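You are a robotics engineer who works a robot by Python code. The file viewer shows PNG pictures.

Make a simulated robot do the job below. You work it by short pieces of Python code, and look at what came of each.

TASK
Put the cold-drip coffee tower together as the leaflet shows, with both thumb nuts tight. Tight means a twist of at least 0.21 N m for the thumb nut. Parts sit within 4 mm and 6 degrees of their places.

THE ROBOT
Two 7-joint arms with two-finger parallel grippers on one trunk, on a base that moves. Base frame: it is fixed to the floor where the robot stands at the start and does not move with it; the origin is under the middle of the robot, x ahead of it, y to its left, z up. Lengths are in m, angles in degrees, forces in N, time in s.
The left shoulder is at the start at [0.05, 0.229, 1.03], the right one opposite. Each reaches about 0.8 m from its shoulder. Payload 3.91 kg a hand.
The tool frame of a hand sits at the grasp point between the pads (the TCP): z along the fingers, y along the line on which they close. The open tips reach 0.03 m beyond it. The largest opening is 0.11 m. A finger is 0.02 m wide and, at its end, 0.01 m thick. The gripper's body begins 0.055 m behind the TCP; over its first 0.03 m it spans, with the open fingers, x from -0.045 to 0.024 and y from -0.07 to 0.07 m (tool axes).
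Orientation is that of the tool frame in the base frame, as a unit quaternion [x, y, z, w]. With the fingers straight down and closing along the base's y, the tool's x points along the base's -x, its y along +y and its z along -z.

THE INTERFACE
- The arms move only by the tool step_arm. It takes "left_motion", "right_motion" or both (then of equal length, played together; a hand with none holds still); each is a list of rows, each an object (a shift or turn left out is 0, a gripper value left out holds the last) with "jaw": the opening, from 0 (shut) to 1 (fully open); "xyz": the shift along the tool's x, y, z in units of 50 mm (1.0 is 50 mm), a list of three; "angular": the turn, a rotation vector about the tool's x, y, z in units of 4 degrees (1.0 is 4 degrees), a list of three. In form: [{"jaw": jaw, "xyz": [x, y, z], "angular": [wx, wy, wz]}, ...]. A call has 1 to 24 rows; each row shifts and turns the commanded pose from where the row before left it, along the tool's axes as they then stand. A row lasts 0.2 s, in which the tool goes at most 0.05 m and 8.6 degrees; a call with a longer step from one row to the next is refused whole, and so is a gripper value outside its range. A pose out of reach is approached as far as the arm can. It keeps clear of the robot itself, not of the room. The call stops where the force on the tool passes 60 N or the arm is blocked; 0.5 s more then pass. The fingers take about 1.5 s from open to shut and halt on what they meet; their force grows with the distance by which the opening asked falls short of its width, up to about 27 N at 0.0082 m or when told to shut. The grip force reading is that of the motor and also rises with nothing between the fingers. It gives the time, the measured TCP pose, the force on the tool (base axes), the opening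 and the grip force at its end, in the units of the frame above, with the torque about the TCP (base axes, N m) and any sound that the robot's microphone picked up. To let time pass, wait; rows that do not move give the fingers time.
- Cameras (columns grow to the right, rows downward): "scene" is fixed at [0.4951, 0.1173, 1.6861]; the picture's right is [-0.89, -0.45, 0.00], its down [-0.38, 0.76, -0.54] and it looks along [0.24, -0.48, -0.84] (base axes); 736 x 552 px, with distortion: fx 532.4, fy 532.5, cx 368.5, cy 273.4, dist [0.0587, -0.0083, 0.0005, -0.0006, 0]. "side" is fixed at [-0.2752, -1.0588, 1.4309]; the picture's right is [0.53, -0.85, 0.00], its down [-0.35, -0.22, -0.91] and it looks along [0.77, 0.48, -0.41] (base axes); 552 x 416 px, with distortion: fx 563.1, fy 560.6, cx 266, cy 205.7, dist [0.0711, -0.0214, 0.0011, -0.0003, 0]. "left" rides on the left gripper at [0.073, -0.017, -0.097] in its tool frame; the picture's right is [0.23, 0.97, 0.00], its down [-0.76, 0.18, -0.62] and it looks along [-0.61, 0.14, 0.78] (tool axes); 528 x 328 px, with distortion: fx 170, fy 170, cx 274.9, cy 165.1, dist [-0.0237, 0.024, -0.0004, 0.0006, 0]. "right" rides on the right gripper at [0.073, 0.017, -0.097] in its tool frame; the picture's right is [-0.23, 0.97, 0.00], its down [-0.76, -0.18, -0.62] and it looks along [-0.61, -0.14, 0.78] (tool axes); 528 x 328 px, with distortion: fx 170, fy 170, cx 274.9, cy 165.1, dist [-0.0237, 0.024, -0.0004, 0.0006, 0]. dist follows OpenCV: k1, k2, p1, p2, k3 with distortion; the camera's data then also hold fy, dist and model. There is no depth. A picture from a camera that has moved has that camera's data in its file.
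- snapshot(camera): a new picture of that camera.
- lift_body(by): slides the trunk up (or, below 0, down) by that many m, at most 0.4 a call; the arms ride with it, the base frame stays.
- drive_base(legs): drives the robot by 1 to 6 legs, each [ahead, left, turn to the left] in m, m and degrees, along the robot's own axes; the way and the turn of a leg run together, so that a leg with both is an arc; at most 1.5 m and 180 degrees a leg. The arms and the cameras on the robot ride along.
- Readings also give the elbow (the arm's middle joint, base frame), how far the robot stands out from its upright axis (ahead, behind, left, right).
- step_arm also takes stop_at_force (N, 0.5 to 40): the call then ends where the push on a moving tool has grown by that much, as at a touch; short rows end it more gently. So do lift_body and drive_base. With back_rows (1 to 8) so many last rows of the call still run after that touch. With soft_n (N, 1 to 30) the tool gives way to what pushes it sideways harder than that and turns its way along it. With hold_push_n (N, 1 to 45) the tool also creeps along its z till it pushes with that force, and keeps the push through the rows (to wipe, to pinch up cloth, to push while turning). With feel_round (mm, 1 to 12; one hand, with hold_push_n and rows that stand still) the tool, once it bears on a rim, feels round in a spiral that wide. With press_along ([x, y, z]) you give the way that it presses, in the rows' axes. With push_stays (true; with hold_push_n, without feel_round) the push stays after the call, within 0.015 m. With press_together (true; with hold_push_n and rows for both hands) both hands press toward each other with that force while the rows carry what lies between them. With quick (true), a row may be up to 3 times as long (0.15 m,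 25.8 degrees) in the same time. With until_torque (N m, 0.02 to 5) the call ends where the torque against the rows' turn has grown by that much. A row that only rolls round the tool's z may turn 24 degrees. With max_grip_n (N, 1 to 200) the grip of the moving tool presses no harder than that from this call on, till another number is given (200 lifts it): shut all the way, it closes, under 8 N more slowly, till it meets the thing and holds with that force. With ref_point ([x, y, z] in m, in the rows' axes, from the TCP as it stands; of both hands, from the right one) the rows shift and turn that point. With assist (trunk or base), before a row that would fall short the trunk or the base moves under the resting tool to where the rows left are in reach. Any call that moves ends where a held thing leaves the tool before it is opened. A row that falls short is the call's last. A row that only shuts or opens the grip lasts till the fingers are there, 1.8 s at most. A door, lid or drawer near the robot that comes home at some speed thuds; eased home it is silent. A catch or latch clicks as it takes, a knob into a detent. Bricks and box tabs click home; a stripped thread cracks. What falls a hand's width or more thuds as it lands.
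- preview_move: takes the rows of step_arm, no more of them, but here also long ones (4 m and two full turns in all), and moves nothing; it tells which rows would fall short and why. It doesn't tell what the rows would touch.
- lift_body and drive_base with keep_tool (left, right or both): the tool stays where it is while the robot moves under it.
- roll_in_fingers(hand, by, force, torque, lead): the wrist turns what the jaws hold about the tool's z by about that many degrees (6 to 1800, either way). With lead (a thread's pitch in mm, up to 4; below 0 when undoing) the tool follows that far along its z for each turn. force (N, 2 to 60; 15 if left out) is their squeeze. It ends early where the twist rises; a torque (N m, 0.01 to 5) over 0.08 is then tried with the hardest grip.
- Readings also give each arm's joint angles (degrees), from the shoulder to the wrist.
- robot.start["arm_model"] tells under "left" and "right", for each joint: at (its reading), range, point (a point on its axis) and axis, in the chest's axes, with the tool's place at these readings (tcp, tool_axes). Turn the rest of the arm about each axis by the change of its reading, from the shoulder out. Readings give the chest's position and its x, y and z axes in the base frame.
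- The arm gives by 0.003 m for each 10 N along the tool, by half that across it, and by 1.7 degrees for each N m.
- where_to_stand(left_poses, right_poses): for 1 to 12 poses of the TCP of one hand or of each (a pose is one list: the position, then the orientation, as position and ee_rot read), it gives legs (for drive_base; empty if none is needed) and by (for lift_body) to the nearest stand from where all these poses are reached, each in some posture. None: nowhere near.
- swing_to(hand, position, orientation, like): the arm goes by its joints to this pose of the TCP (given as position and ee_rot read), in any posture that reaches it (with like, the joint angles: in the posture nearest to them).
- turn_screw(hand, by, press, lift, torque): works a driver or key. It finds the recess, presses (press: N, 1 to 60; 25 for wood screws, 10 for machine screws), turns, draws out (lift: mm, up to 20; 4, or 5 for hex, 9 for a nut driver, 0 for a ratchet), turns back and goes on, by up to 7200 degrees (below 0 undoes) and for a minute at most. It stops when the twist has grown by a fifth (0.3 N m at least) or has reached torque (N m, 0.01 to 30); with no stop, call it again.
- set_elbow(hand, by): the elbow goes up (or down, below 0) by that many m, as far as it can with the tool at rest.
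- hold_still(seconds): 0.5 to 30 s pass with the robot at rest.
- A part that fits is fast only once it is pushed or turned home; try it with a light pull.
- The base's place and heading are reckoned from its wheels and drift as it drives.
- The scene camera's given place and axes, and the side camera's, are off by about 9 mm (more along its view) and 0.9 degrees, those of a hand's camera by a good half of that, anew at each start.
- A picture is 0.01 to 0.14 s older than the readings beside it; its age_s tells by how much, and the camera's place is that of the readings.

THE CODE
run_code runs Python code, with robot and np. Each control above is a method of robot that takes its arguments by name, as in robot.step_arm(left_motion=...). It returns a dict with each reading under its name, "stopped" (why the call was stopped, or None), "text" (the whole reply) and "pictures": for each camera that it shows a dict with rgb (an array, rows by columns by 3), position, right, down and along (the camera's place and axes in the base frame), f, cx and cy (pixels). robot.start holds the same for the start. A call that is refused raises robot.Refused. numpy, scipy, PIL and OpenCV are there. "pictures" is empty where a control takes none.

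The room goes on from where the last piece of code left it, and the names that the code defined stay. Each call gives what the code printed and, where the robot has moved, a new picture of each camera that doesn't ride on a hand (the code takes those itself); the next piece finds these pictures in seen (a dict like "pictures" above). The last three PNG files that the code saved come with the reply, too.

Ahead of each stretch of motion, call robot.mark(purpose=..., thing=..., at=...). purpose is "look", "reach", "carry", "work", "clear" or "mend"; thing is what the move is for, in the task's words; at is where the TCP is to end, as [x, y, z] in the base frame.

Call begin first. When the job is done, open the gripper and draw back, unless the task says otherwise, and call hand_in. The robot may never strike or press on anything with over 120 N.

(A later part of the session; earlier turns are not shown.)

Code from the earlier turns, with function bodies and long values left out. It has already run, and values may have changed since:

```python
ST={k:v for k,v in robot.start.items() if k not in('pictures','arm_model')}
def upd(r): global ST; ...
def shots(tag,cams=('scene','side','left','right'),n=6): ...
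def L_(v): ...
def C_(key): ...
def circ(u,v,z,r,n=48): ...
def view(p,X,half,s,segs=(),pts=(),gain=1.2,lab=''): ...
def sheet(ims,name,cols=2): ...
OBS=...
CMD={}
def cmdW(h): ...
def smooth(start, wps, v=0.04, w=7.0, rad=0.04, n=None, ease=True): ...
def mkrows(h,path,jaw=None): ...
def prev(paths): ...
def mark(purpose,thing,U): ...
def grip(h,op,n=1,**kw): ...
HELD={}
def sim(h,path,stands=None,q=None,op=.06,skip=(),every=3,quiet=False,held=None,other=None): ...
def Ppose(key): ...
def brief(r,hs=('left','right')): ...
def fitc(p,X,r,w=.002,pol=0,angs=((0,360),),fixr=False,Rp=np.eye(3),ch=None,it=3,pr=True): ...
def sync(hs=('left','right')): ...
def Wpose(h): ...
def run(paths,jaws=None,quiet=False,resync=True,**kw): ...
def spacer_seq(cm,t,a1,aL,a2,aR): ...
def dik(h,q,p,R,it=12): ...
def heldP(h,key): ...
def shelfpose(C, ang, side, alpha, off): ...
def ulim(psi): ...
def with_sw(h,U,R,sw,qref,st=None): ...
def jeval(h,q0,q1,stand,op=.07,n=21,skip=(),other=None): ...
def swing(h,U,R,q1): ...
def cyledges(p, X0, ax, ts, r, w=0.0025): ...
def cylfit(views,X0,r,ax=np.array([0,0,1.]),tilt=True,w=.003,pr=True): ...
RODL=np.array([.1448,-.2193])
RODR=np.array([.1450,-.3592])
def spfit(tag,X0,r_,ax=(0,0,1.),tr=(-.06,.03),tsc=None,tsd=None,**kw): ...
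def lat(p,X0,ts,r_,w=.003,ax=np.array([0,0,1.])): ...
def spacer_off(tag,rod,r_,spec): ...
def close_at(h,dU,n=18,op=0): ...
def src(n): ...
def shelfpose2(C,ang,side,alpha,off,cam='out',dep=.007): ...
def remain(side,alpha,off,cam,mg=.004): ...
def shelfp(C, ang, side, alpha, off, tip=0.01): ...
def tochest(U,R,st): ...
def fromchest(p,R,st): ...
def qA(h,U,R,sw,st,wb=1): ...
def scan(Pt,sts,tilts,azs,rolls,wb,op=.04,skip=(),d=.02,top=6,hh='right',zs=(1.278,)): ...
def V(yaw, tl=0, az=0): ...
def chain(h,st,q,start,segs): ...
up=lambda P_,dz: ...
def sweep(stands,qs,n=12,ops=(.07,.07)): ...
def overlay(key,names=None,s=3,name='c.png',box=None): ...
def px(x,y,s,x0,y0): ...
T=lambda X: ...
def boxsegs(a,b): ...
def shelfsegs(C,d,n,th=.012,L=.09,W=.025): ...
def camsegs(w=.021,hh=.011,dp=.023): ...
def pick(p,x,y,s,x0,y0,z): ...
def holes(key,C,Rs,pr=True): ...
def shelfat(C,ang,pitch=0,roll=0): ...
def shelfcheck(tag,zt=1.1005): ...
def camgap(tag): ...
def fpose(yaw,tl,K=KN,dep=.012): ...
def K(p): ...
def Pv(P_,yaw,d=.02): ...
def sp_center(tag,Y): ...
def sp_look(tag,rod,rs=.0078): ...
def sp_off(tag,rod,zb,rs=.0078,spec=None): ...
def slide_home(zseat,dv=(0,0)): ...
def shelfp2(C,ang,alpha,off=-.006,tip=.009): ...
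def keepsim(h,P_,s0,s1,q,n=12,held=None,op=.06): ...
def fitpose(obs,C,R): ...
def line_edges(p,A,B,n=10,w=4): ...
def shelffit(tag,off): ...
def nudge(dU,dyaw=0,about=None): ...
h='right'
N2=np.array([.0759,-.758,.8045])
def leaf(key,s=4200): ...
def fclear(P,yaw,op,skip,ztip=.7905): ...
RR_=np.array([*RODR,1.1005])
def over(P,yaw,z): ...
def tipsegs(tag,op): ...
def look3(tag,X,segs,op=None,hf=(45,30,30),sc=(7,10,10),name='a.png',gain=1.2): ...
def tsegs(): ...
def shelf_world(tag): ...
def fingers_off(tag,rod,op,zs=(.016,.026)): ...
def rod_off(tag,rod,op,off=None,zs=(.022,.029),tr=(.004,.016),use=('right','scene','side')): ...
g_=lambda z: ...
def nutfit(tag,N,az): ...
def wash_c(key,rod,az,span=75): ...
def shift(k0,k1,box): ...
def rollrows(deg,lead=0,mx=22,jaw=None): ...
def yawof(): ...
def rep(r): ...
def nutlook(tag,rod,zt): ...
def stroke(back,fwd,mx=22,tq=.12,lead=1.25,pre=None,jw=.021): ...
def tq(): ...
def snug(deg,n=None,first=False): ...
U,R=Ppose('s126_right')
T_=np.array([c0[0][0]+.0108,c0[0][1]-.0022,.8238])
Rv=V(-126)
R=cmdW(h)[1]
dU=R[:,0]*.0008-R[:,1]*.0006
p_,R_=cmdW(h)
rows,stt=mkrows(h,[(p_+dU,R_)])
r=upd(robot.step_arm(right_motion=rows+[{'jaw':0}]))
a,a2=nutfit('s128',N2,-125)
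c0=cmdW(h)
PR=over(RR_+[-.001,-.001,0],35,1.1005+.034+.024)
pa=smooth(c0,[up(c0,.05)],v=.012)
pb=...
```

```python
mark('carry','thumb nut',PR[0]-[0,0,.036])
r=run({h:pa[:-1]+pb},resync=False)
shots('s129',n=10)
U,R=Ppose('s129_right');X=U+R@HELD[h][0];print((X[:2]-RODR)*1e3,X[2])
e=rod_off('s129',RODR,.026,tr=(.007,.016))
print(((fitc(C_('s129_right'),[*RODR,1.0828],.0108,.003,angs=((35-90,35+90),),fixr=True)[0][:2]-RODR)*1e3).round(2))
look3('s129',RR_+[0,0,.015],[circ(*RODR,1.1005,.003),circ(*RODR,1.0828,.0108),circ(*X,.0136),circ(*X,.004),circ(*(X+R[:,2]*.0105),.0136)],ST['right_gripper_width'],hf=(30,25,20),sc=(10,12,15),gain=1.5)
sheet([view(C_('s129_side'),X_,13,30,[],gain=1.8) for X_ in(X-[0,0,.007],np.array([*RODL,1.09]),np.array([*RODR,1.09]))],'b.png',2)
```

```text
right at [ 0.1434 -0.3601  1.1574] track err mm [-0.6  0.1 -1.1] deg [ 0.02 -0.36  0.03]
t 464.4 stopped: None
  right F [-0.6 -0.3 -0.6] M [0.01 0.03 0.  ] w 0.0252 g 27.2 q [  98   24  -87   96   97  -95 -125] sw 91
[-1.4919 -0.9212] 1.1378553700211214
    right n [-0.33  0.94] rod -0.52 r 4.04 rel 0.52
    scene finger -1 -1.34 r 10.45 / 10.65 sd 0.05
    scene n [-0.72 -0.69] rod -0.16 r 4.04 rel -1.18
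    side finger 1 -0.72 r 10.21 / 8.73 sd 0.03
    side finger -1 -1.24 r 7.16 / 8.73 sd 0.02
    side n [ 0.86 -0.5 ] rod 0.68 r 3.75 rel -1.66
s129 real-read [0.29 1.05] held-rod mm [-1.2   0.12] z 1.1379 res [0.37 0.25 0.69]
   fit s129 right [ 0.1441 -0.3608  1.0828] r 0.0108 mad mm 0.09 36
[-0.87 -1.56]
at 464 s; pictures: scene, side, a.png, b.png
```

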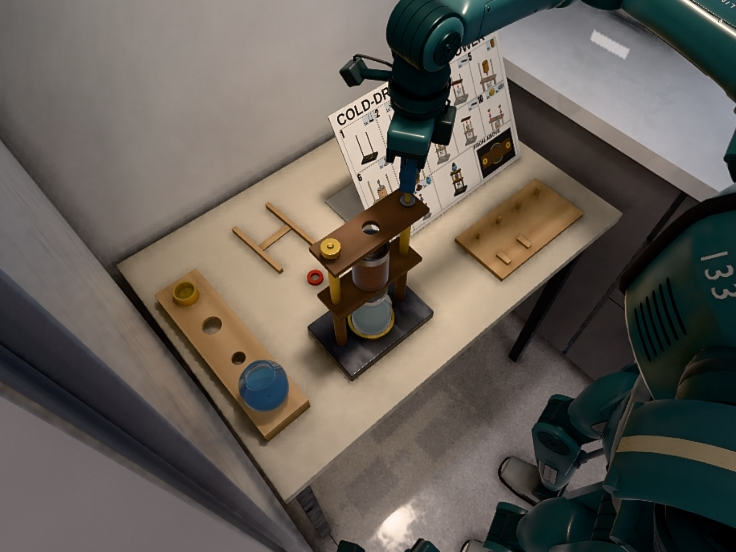

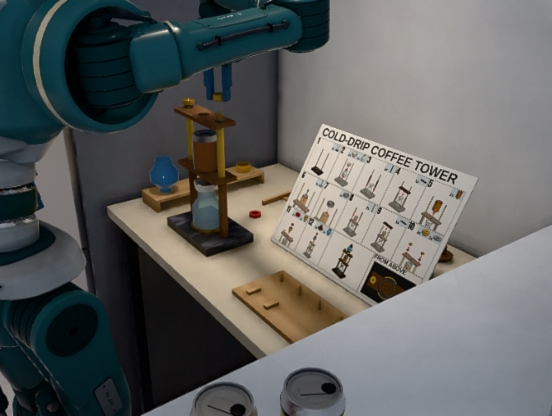

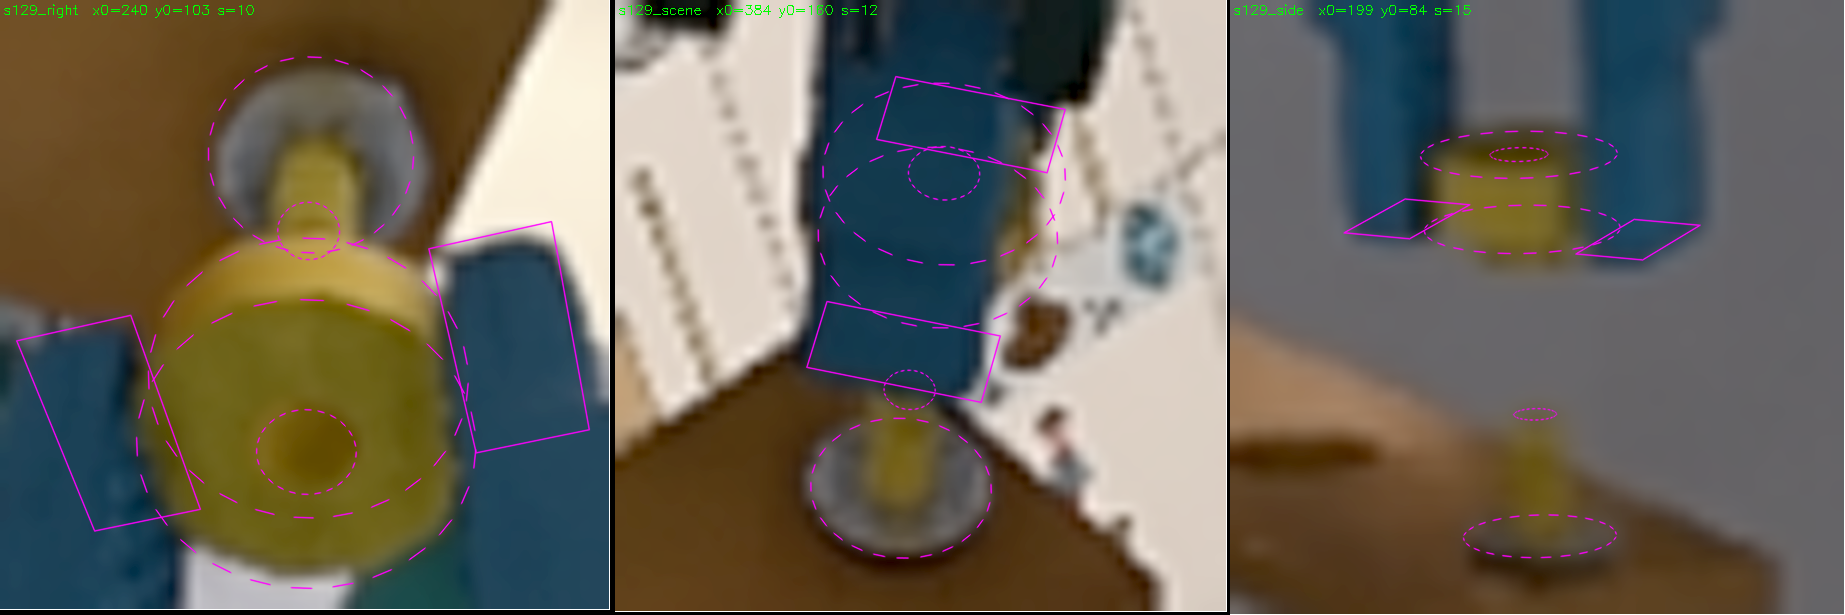

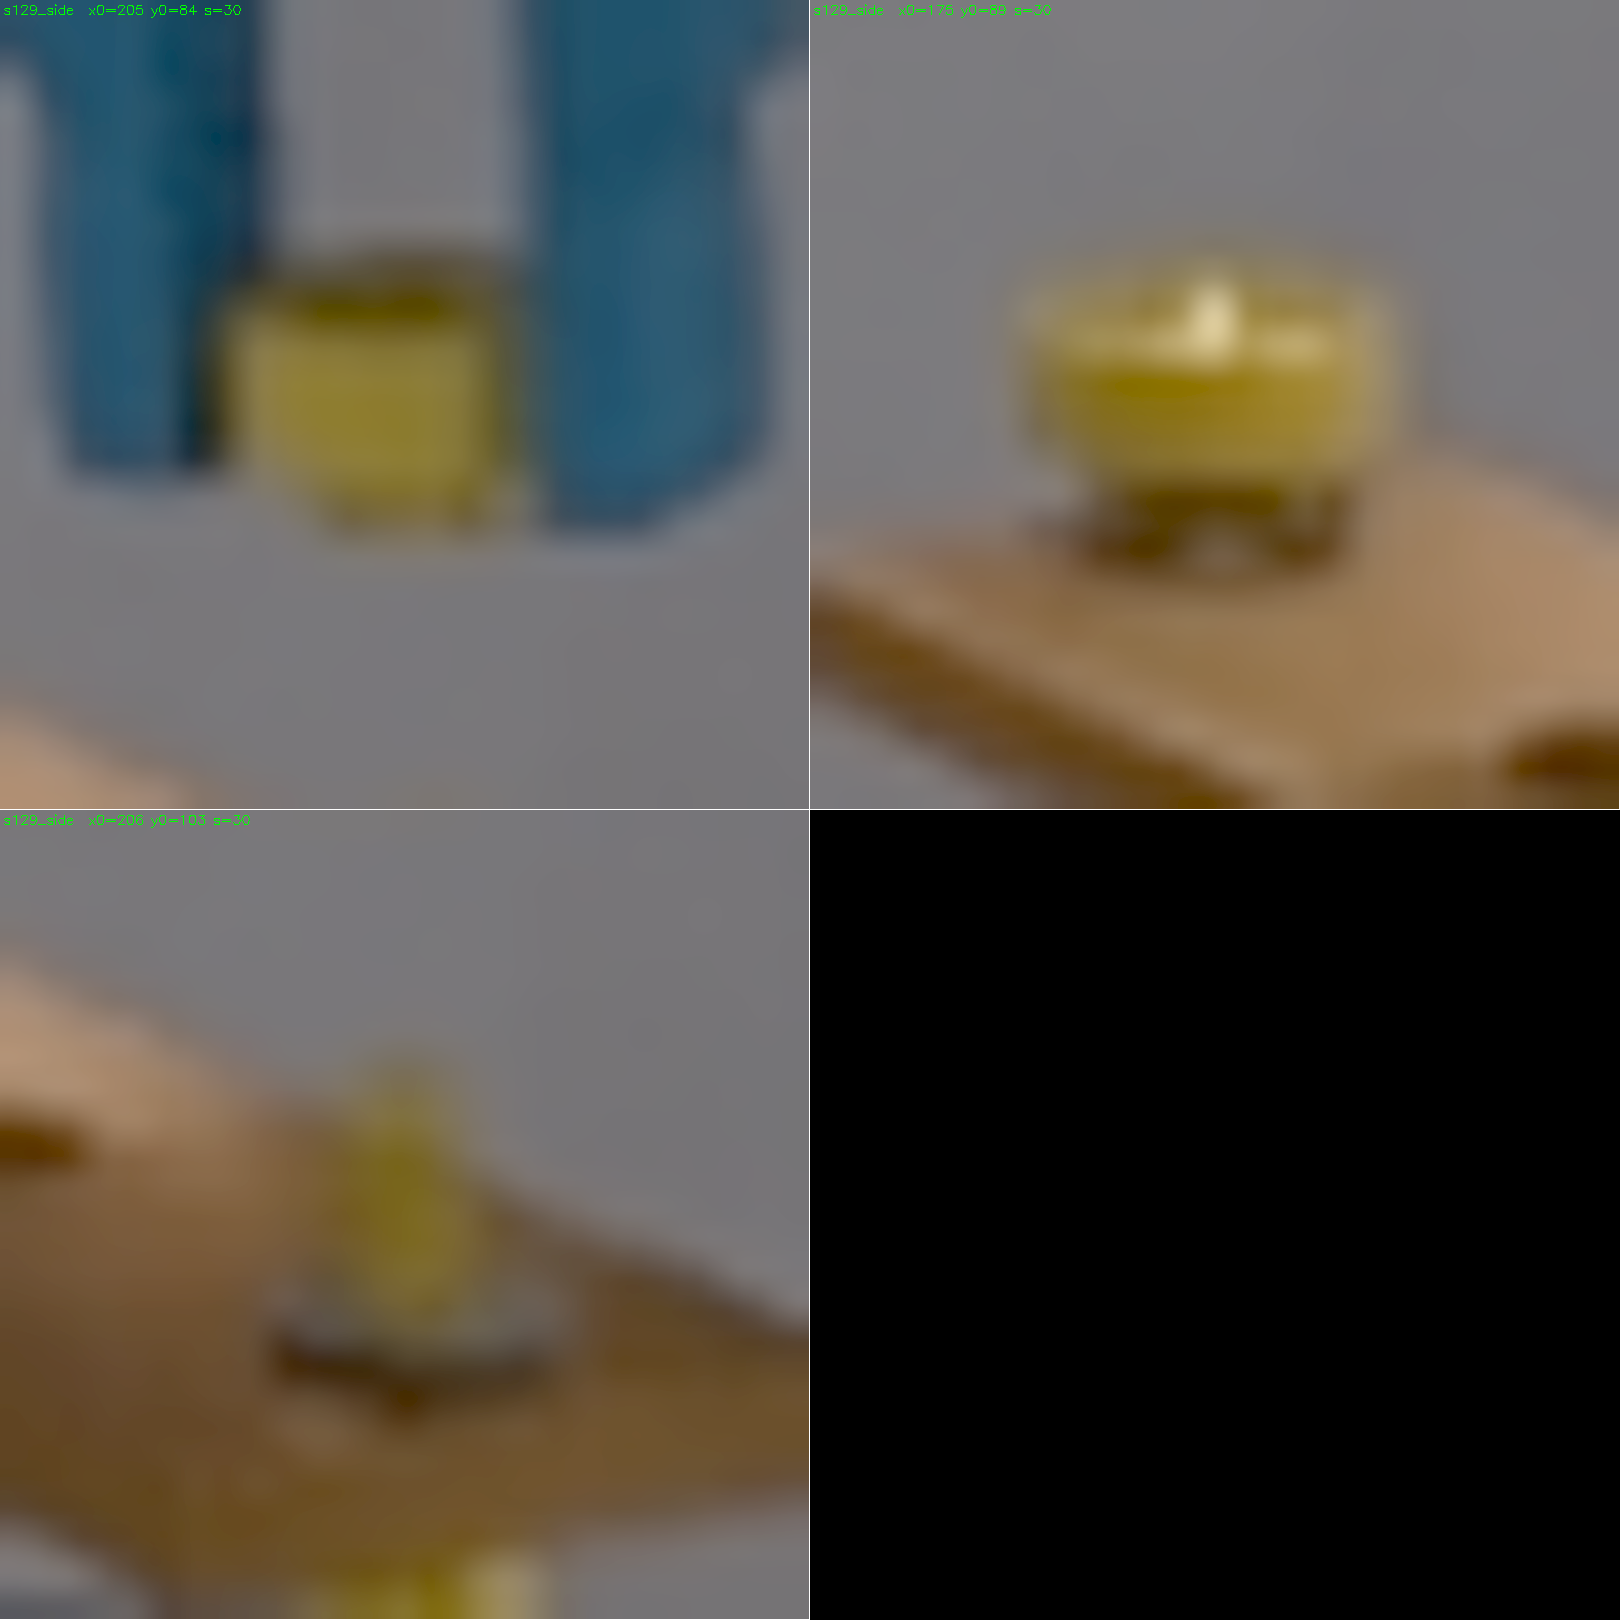

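```python
U,R=Ppose('s129_right');X=U+R@HELD[h][0]
for k,az in(('s129',35),('s116',-105)):
    U,R=Ppose(k+'_right');X=U+R@HELD[h][0]
    a,ra=fitc(C_(k+'_right'),X,.0137,.002,angs=((az-45,az+45),(az+135,az+225)));print((R.T@(a-U)*1e3).round(2))
c0=cmdW(h);P2=nudge([0,-.0004,-.0205])
r=run({h:smooth(c0,[P2],v=.01)},resync=False,quiet=True)
shots('s130',n=10);U,R=Ppose('s130_right');X=U+R@HELD[h][0];print((X[:2]-RODR)*1e3,X[2])
e=rod_off('s130',RODR,.026,tr=(.005,.011),use=('scene',))
print(((fitc(C_('s130_right'),[*RODR,1.0828],.0108,.003,angs=((35-75,35+75),),fixr=True)[0][:2]-RODR)*1e3).round(2))
look3('s130',RR_+[0,0,.0],[circ(*RODR,1.1005,.003),circ(*RODR,1.0828,.0108),circ(*X,.0136),circ(*X,.004),circ(*(X+R[:,2]*.0105),.0136)],ST['right_gripper_width'],hf=(30,25,20),sc=(10,12,15),gain=1.5)
```

```text
fit s129 right [ 0.1442 -0.36    1.1379] r 0.0133 mad mm 0.12 36
[ 0.65  0.26 19.5 ]
   fit s116 right [ 0.1428 -0.217   1.1382] r 0.0135 mad mm 0.13 36
[-0.35  0.25 19.5 ]
[-2.4168  0.2805] 1.1175466995481766
    scene finger -1 -0.08 r 10.99 / 10.64 sd 0.15
    scene n [-0.72 -0.69] rod 2.26 r 4.47 rel -2.35
s130 real-read [1.7  1.62] held-rod mm [-0.72  1.9 ] z 1.1175 res [0.]
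   fit s130 right [ 0.1438 -0.3592  1.0828] r 0.0108 mad mm 0.09 30
[-1.19 -0.04]
at 466 s; pictures: scene, side, a.png
```

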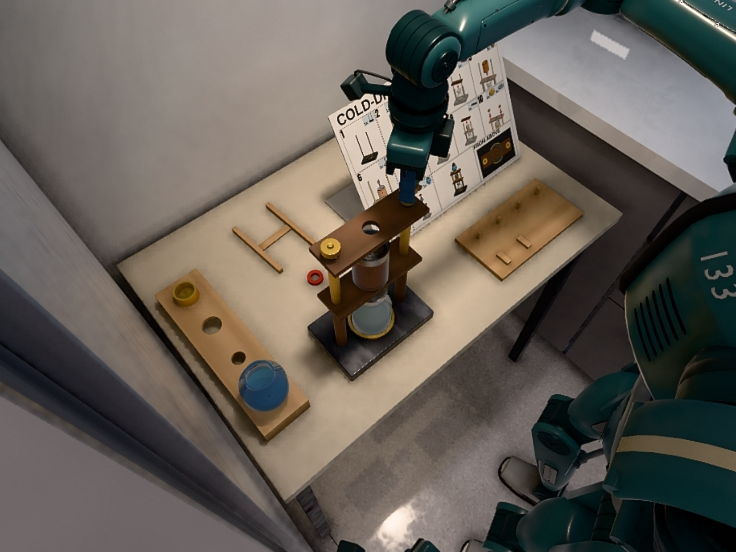

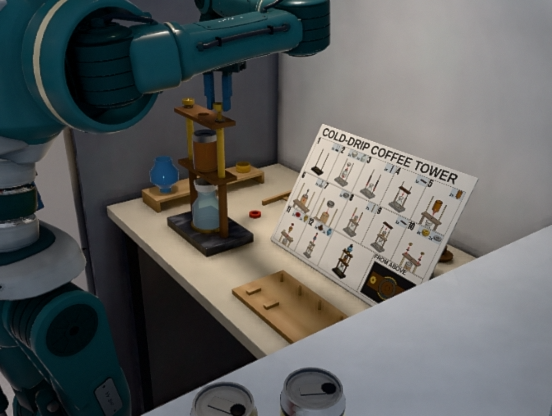

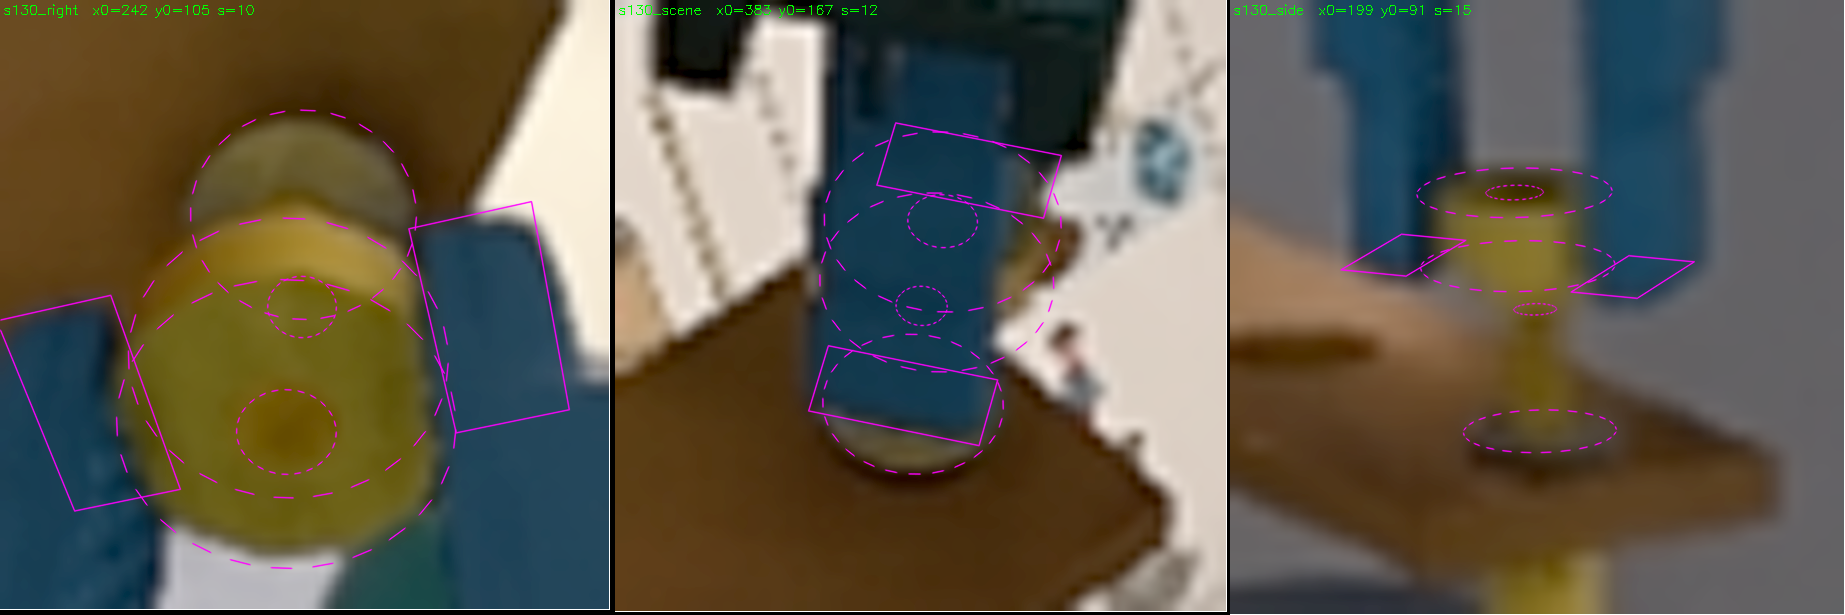

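```python
p_,R_=nudge([.0006,.0002,0])
zs=[.0005,.0018,.0032,.005,.007,.0095,.012,.0135,.015,.0165,.018,.0195]
r=run({h:[(p_-[0,0,z],R_) for z in zs]},stop_at_force=4,resync=False)
shots('s131',n=10);U,R=Ppose('s131_right');X=U+R@HELD[h][0];print((X[:2]-RODR)*1e3,X[2])
look3('s131',RR_+[0,0,.0],[circ(*RODR,1.1005,.003),circ(*RODR,1.0828,.0108),circ(*X,.0136),circ(*X,.004),circ(*(X+R[:,2]*.0105),.0136)],ST['right_gripper_width'],hf=(30,25,20),sc=(10,12,15),gain=1.5)
```

```text
right at [ 0.1442 -0.359   1.1345] track err mm [-0.4  1.4 16. ] deg [ 0.11 -0.33  0.08]
t 466.9 stopped: stopped in row 5 (right hand): the force on the tool changed by as much as was asked; the commanded pose now lies on the row's line, as far along as the tool got
  right F [-0.4 -0.2 -0.5] M [-0.03  0.03  0.02] w 0.0252 g 27.0 q [  96   24  -90   96   96  -92 -125] sw 92
  > stopped in row 5 (right hand): the force on the tool changed by as much as was asked; the commanded pose now lies on the row's line, as far along as the tool got
[-0.6429  0.2131] 1.11504217281072
at 467 s; pictures: scene, side, a.png
```

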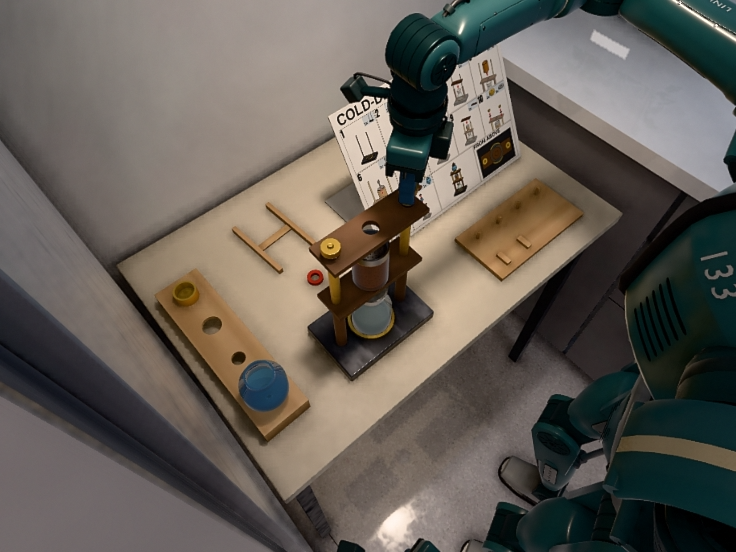

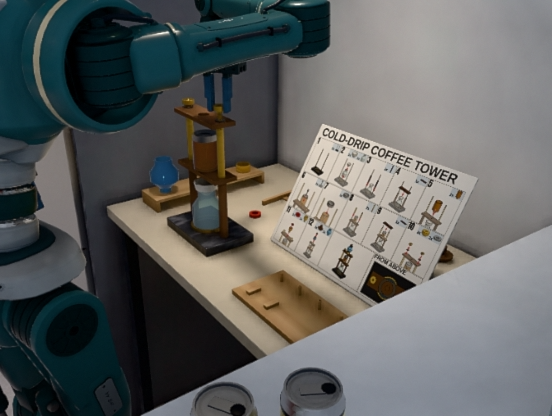

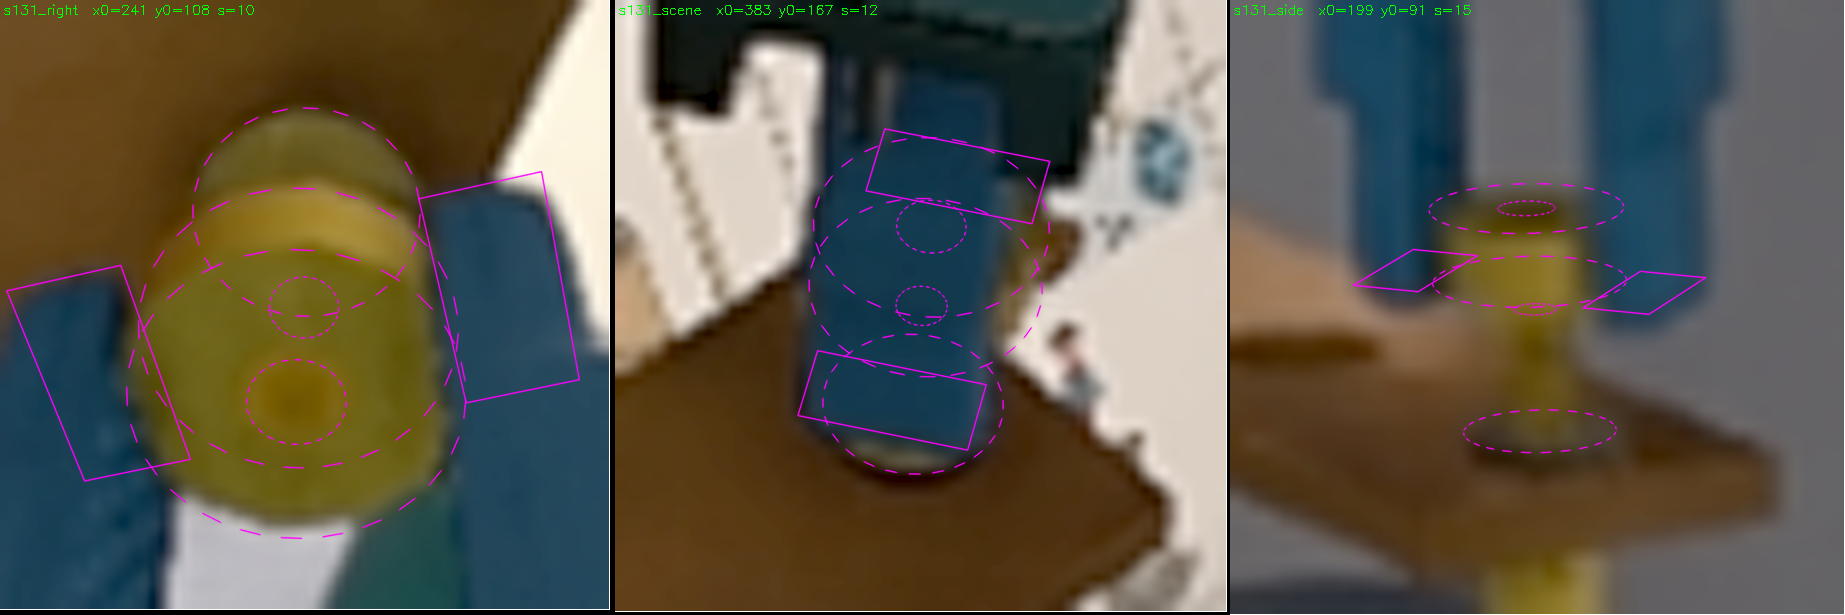

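```python
for k in('s129','s130','s131'):
    U,R=Ppose(k+'_right');X=U+R@HELD[h][0];p=C_(k+'_right')
    w_=fitc(p,[*RODR,1.0828],.0108,.003,angs=((35-60,35+60),),fixr=True,pr=False)[0]
    a,ra=fitc(p,X,.0133,.002,angs=((35-50,35+50),(35+130,35+230)),pr=False)
    print(k,'washer-rod',((w_[:2]-RODR)*1e3).round(2),'nut-washer in tool',(R.T@(a-w_)*1e3).round(2),'nut in tool',(R.T@(a-U)*1e3).round(2))
    ps=C_(k+'_side');hub=lat(ps,a+R[:,2]*.0,np.linspace(-.0165,-.0145,4),.006,.004);rd=lat(ps,[*RODR,1.08],np.linspace(.008,.014,6),.004,.003)
    print('   side hub',None if hub is None else (round((hub['med']+(a[:2]-RODR)@hub['n'])*1e3,2),round(hub['r']*1e3,2)),'rod',None if rd is None else (round(rd['med']*1e3,2),round(rd['r']*1e3,2)))
    e=rod_off(k,RODR,.026,tr=(.005,.011),use=('scene',))
print(((fitc(C_('s126_scene'),[*RODR,1.0828],.0108,.002,angs=((20,260),))[0][:2]-RODR)*1e3).round(2),((fitc(C_('s126_scene'),[*RODR,1.1005],.003,.0015,pol=-1)[0][:2]-RODR)*1e3).round(2))
sheet([view(C_('s131_side'),RR_,13,32,[],gain=1.8),view(C_('s131_right'),RR_,27,16,[],gain=1.5)],'a.png',2)
```

```text
s129 washer-rod [-0.78 -1.7 ] nut-washer in tool [  0.83  -0.68 -55.05] nut in tool [ 0.67  0.19 19.5 ]
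   side hub (np.float64(0.93), 7.48) rod (0.9, 3.86)
    scene finger -1 -1.34 r 10.45 / 10.65 sd 0.05
    scene n [-0.72 -0.69] rod -0.54 r 3.75 rel -0.8
s129 real-read [0.58 0.56] held-rod mm [-0.91 -0.36] z 1.1379 res [0.]
s130 washer-rod [-1.23 -0.02] nut-washer in tool [  0.15  -0.77 -34.75] nut in tool [ 0.76  0.05 19.5 ]
   side hub (np.float64(1.58), 6.23) rod (0.21, 5.08)
    scene finger -1 -0.08 r 10.99 / 10.64 sd 0.15
    scene n [-0.72 -0.69] rod 2.26 r 4.47 rel -2.35
s130 real-read [1.7  1.62] held-rod mm [-0.72  1.9 ] z 1.1175 res [0.]
s131 washer-rod [-0.53 -0.21] nut-washer in tool [  1.11  -0.34 -32.24] nut in tool [ 0.77  0.02 19.5 ]
   side hub (np.float64(1.8), 6.61) rod (1.22, 4.77)
    scene finger -1 0.49 r 10.33 / 10.64 sd 0.01
    scene n [-0.72 -0.69] rod 1.28 r 4.96 rel -0.79
s131 real-read [0.57 0.55] held-rod mm [-0.07  0.76] z 1.115 res [-0.]
   fit s126 scene [ 0.1454 -0.3593  1.0828] r 0.0105 mad mm 0.12 48
   fit s126 scene [ 0.1452 -0.3586  1.1005] r 0.0027 mad mm 0.11 72
[ 0.41 -0.12] [0.15 0.58]
at 467 s; pictures: a.png
```

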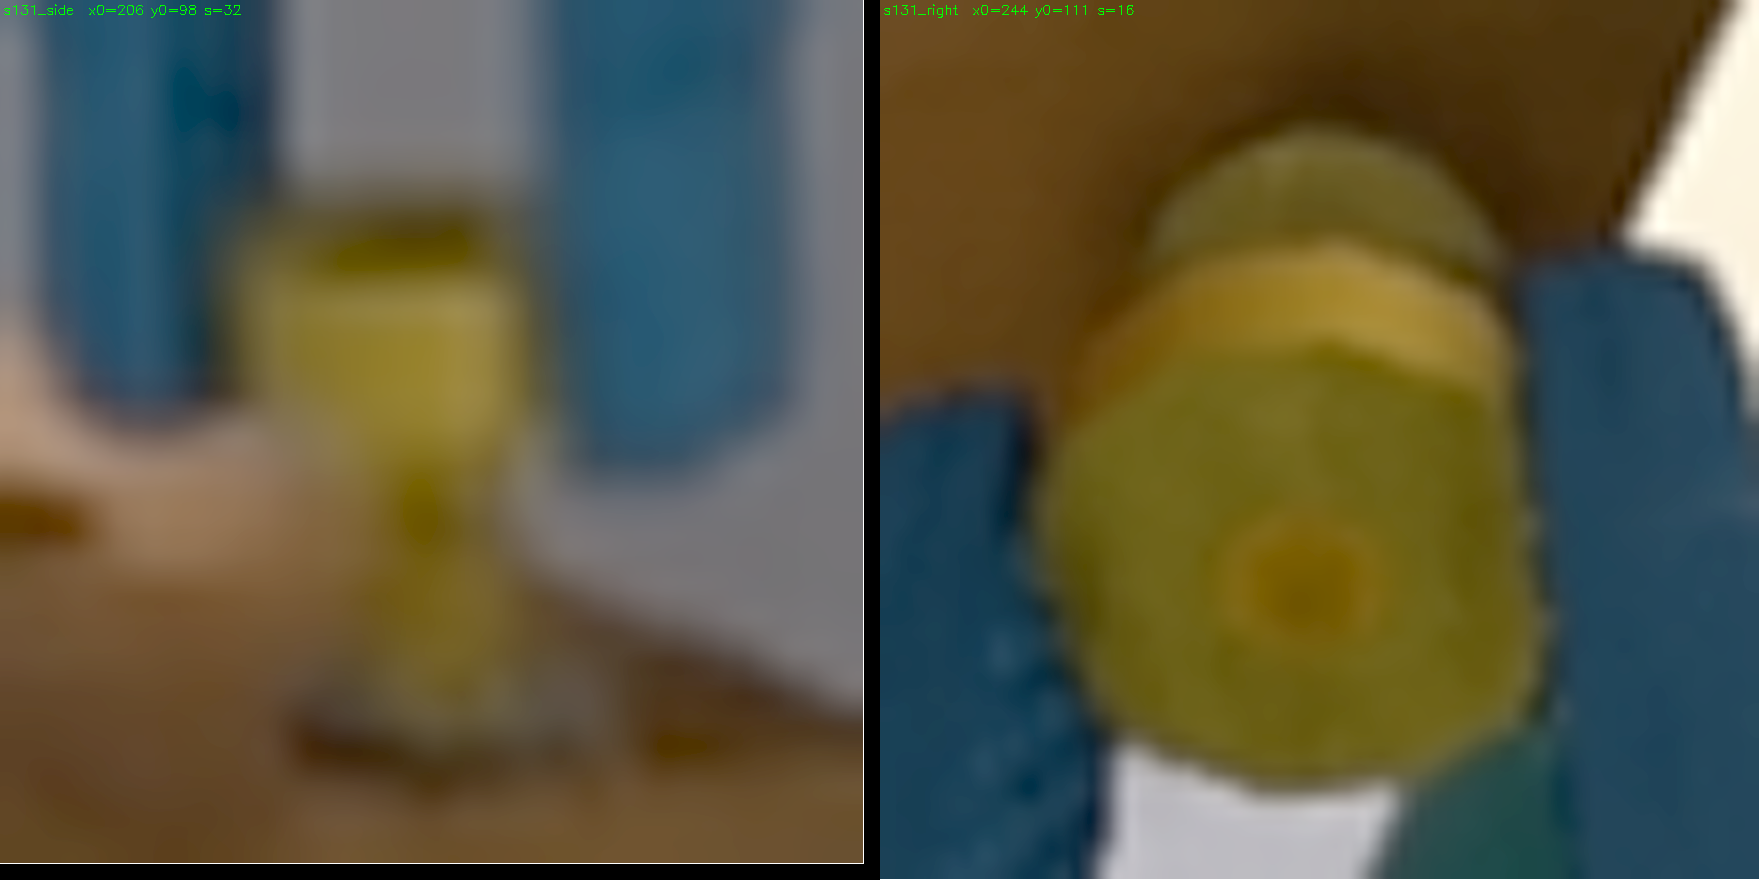

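```python
p_,R_=nudge([.0003,.0009,0])
zs=[-.0002,.0004,.0015,.003,.005,.0075,.0095,.011,.0125,.014,.0155]
r=run({h:[(p_-[0,0,z],R_) for z in zs]},stop_at_force=4,resync=False)
shots('s132',n=10);U,R=Ppose('s132_right');X=U+R@HELD[h][0];print((X[:2]-RODR)*1e3,X[2])
look3('s132',RR_+[0,0,.0],[circ(*RODR,1.1005,.003),circ(*RODR,1.0828,.0108),circ(*X,.0136),circ(*X,.004),circ(*(X+R[:,2]*.0105),.0136)],ST['right_gripper_width'],hf=(30,25,20),sc=(10,12,15),gain=1.5)
```

```text
right at [ 0.1424 -0.3596  1.1298] track err mm [-2.1 -1.5 10.7] deg [-0.16  0.05 -0.09]
t 468.8 stopped: stopped in row 7 (right hand): the force on the tool changed by as much as was asked; the commanded pose now lies on the row's line, as far along as the tool got
  right F [-3.8 -1.8 -2.1] M [-0.06  0.04 -0.01] w 0.0252 g 26.8 q [  96   24  -90   96   95  -92 -125] sw 92
  > stopped in row 7 (right hand): the force on the tool changed by as much as was asked; the commanded pose now lies on the row's line, as far along as the tool got
[-2.4677 -0.392 ] 1.110278741231398
at 469 s; pictures: scene, side, a.png
```

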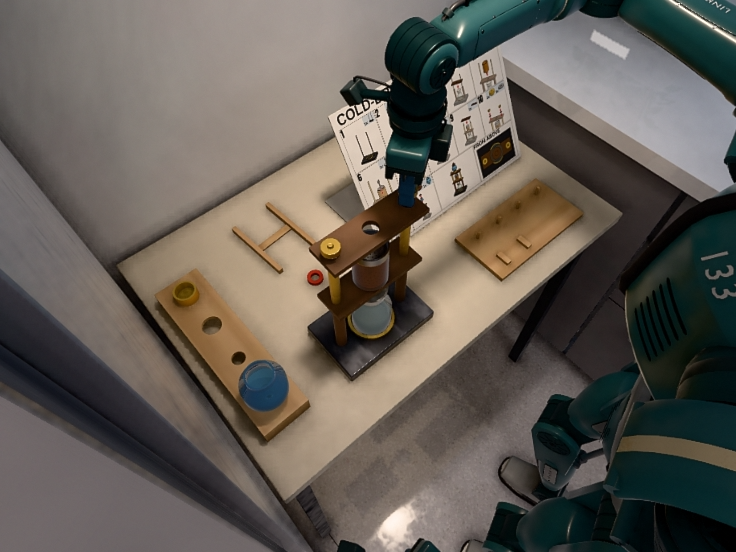

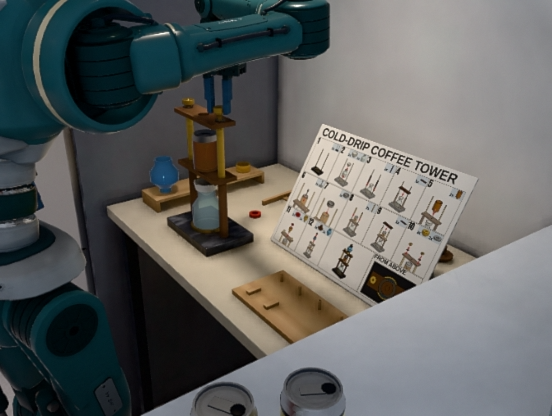

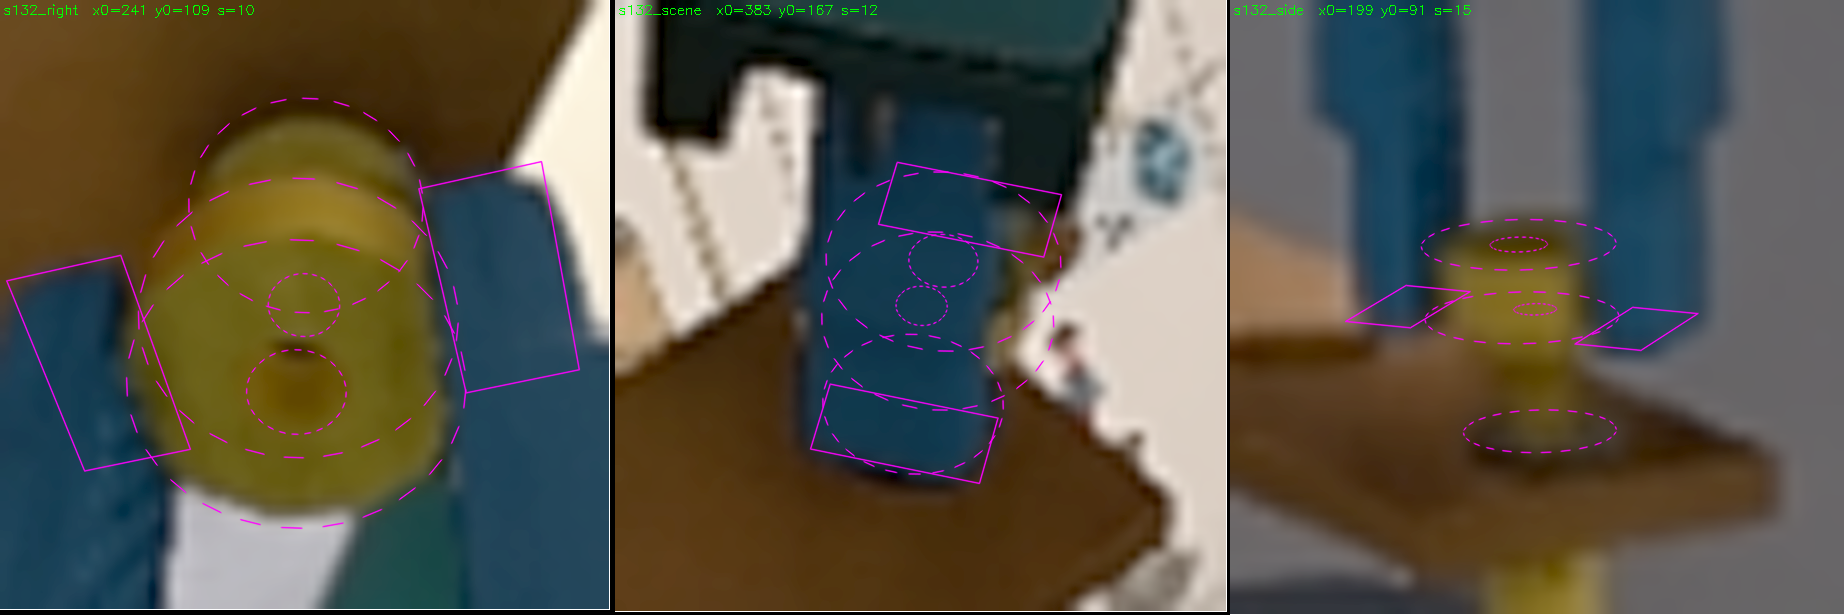

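```python
p_,R_=nudge([-.00055,-.00025,0])
zs=[0,.001,.0025,.004,.0055,.007,.0085,.01,.0115]
r=run({h:[(p_-[0,0,z],R_) for z in zs]},stop_at_force=5,resync=False)
shots('s133',n=10);U,R=Ppose('s133_right');X=U+R@HELD[h][0];print((X[:2]-RODR)*1e3,X[2])
look3('s133',RR_+[0,0,.0],[circ(*RODR,1.1005,.003),circ(*RODR,1.0828,.0108),circ(*X,.0136),circ(*X,.004),circ(*(X+R[:,2]*.0105),.0136)],ST['right_gripper_width'],hf=(30,25,20),sc=(10,12,15),gain=1.5)
```

```text
right at [ 0.1426 -0.3604  1.1275] track err mm [ 0.7 -0.6  9.2] deg [-0.05  0.09  0.07]
t 470.4 stopped: stopped in row 5 (right hand): the force on the tool changed by as much as was asked; the commanded pose now lies on the row's line, as far along as the tool got
  right F [-1.8 -1.7 -2.6] M [-0.06  0.07 -0.01] w 0.0252 g 26.9 q [  95   24  -90   96   95  -92 -125] sw 92
  > stopped in row 5 (right hand): the force on the tool changed by as much as was asked; the commanded pose now lies on the row's line, as far along as the tool got
[-2.3497 -1.2363] 1.1080173770126107
at 470 s; pictures: scene, side, a.png
```

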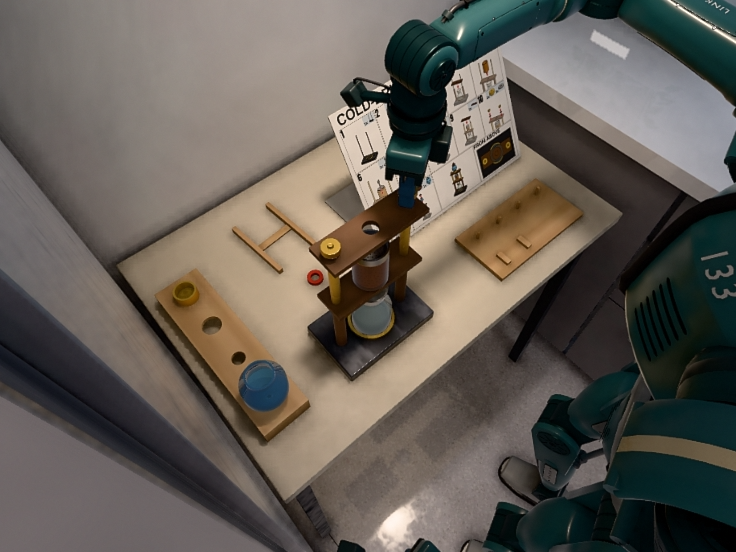

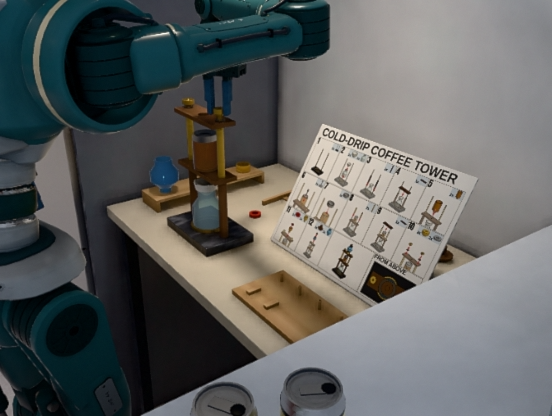

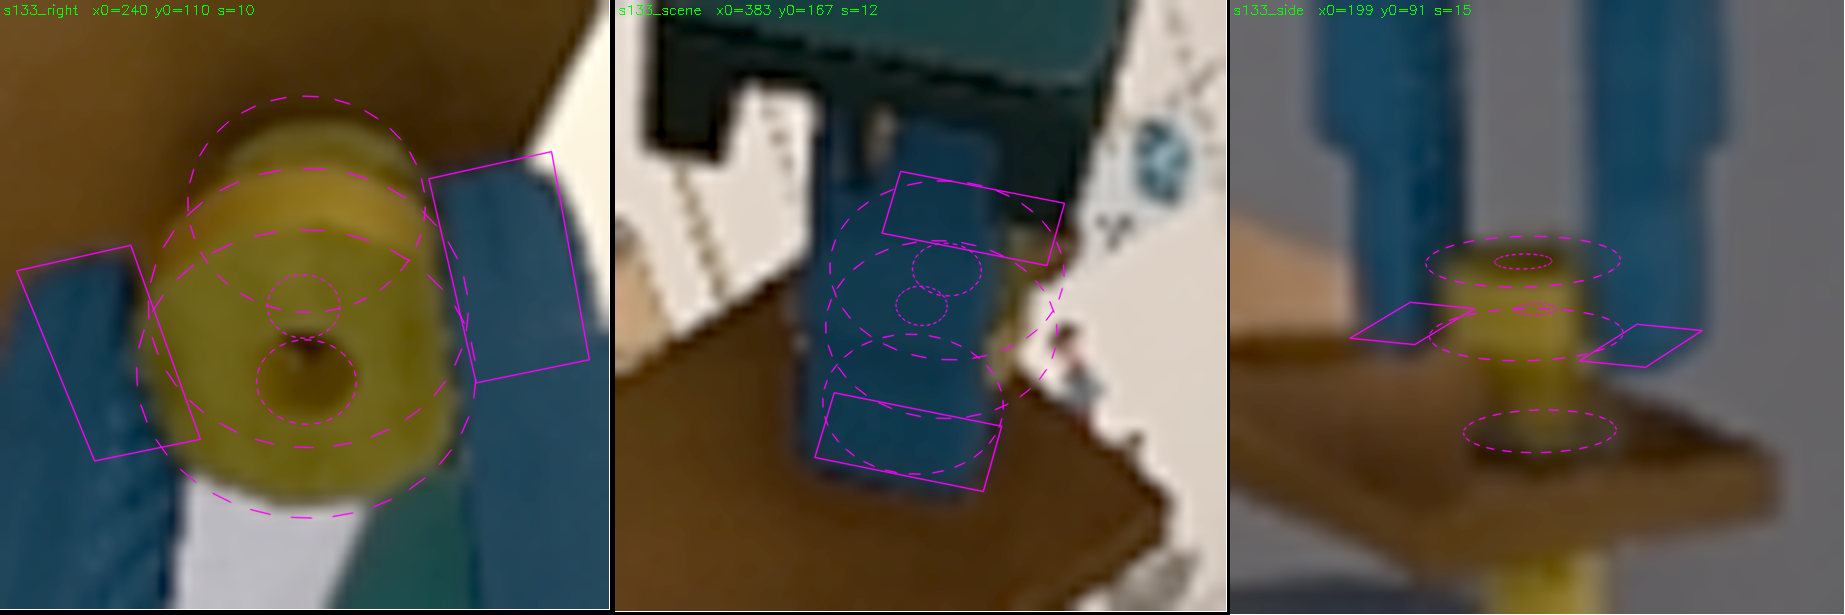

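```python
ROD=RODR
mark('work','thumb nut',cmdW(h)[0]-[0,0,.009])
grip(h,.037)
shots('s134',n=8)
U,R=Ppose('s134_right');p=C_('s134_right')
for z in(1.1015,1.103,1.106):
    a,ra=fitc(p,[*RODR,z],.0137,.003,ch=(0,1,-1));print((R.T@(a-U)*1e3).round(2))
look3('s134',RR_+[0,0,.0],[circ(*RODR,1.1005,.003),circ(*RODR,1.0828,.0108),circ(*RODR,1.1025,.0136),circ(*RODR,1.092,.0136)],ST['right_gripper_width'],hf=(30,25,20),sc=(10,12,15),gain=1.5)
```

```text
t 471.0 stopped: None
  right F [ 0.6 -0.2 -0.1] M [-0.03 -0.06  0.03] w 0.0375 g 0.1 q [  95   24  -90   96   95  -92 -125] sw 92
   fit s134 right [ 0.1441 -0.36    1.1015] r 0.0152 mad mm 0.46 72
[ 0.37  1.04 25.64]
   fit s134 right [ 0.1436 -0.3604  1.103 ] r 0.0139 mad mm 0.32 72
[-0.27  1.04 24.14]
   fit s134 right [ 0.1453 -0.3597  1.106 ] r 0.0135 mad mm 0.32 72
[ 1.51  1.52 21.14]
at 471 s; pictures: scene, side, a.png
```

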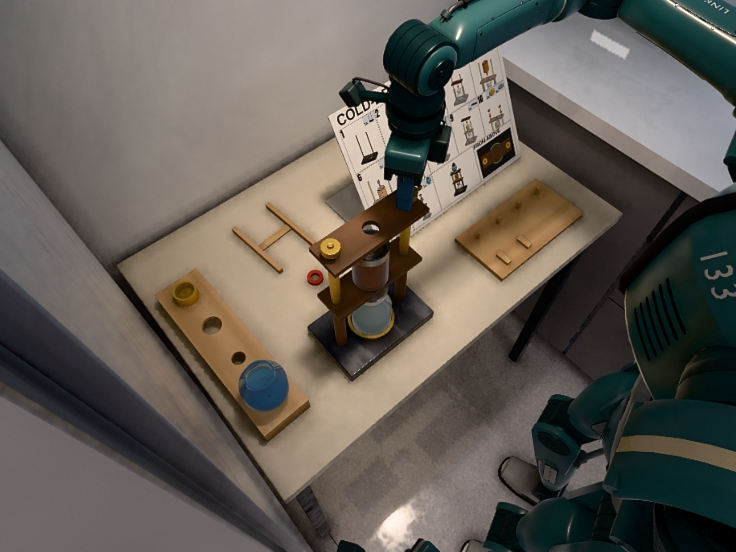

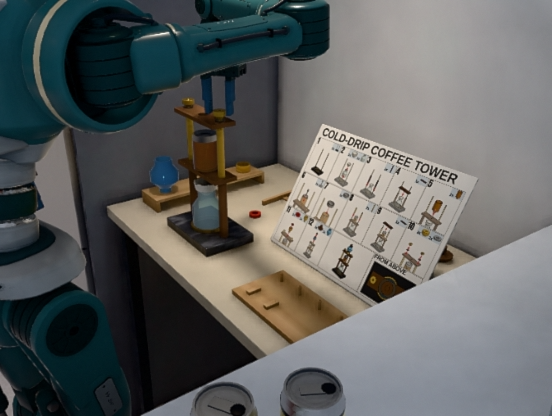

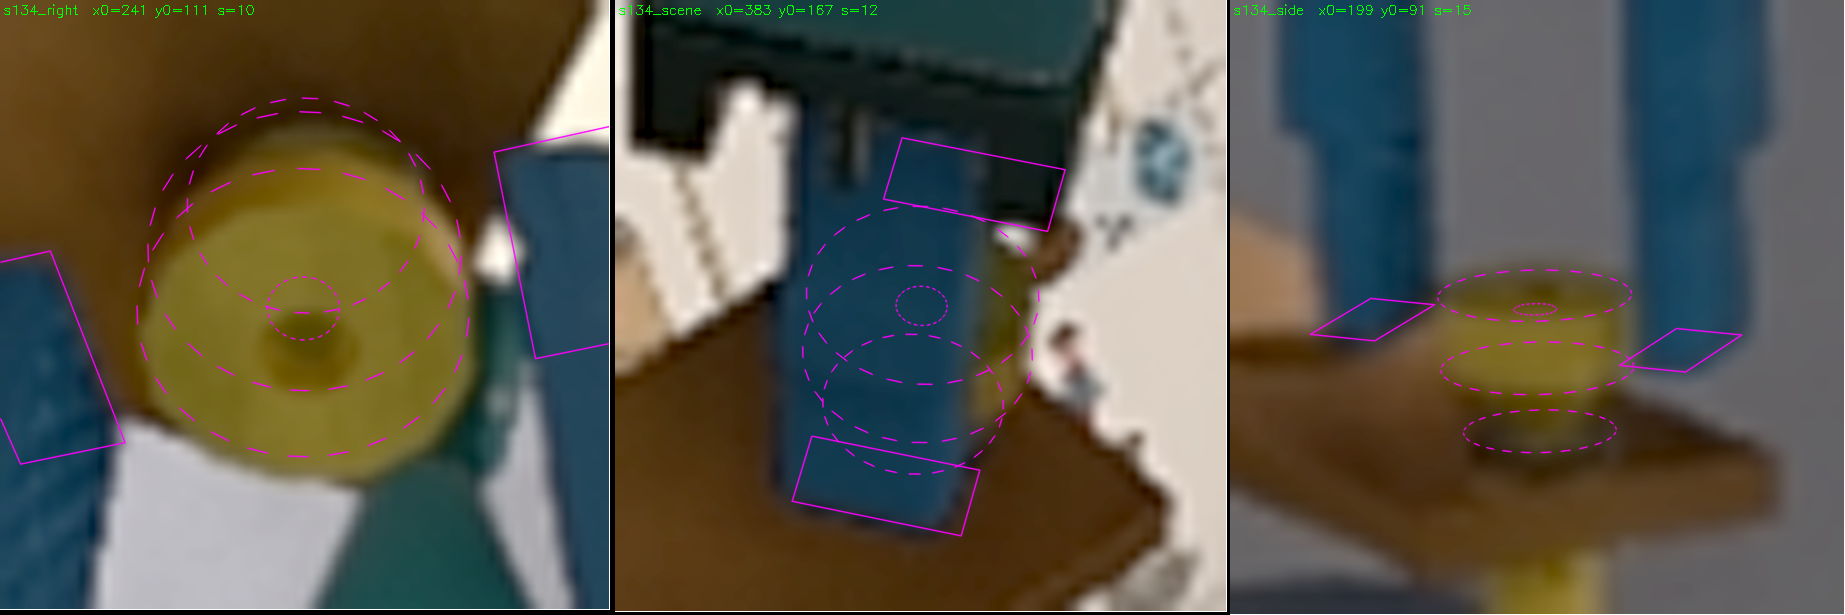

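```python
U,R=Wpose(h);d=np.array([.00075,-.0002,-.0045])
r=upd(robot.step_arm(right_motion=[{'xyz':L_(R.T@d/.05)}]))
r=stroke(0,270)
nutlook('s135',RODR,1.1022)
```

```text
start q [  95   24  -90   96   95  -92 -125] yaw 35.1
t 475.3 stopped: None
  right F [-0.7  0.1  0.1] M [ 0.07 -0.04  0.02] w 0.0256 g 12.9 q [102  24 -99  96 100 -85 144] sw 101
   tcp-rod [-1.3 -1.3] z 1.123 yaw 125.0 tilt [-0.16 -0.09] elbow z 1.3375
at 475 s; pictures: scene, side, a.png
```

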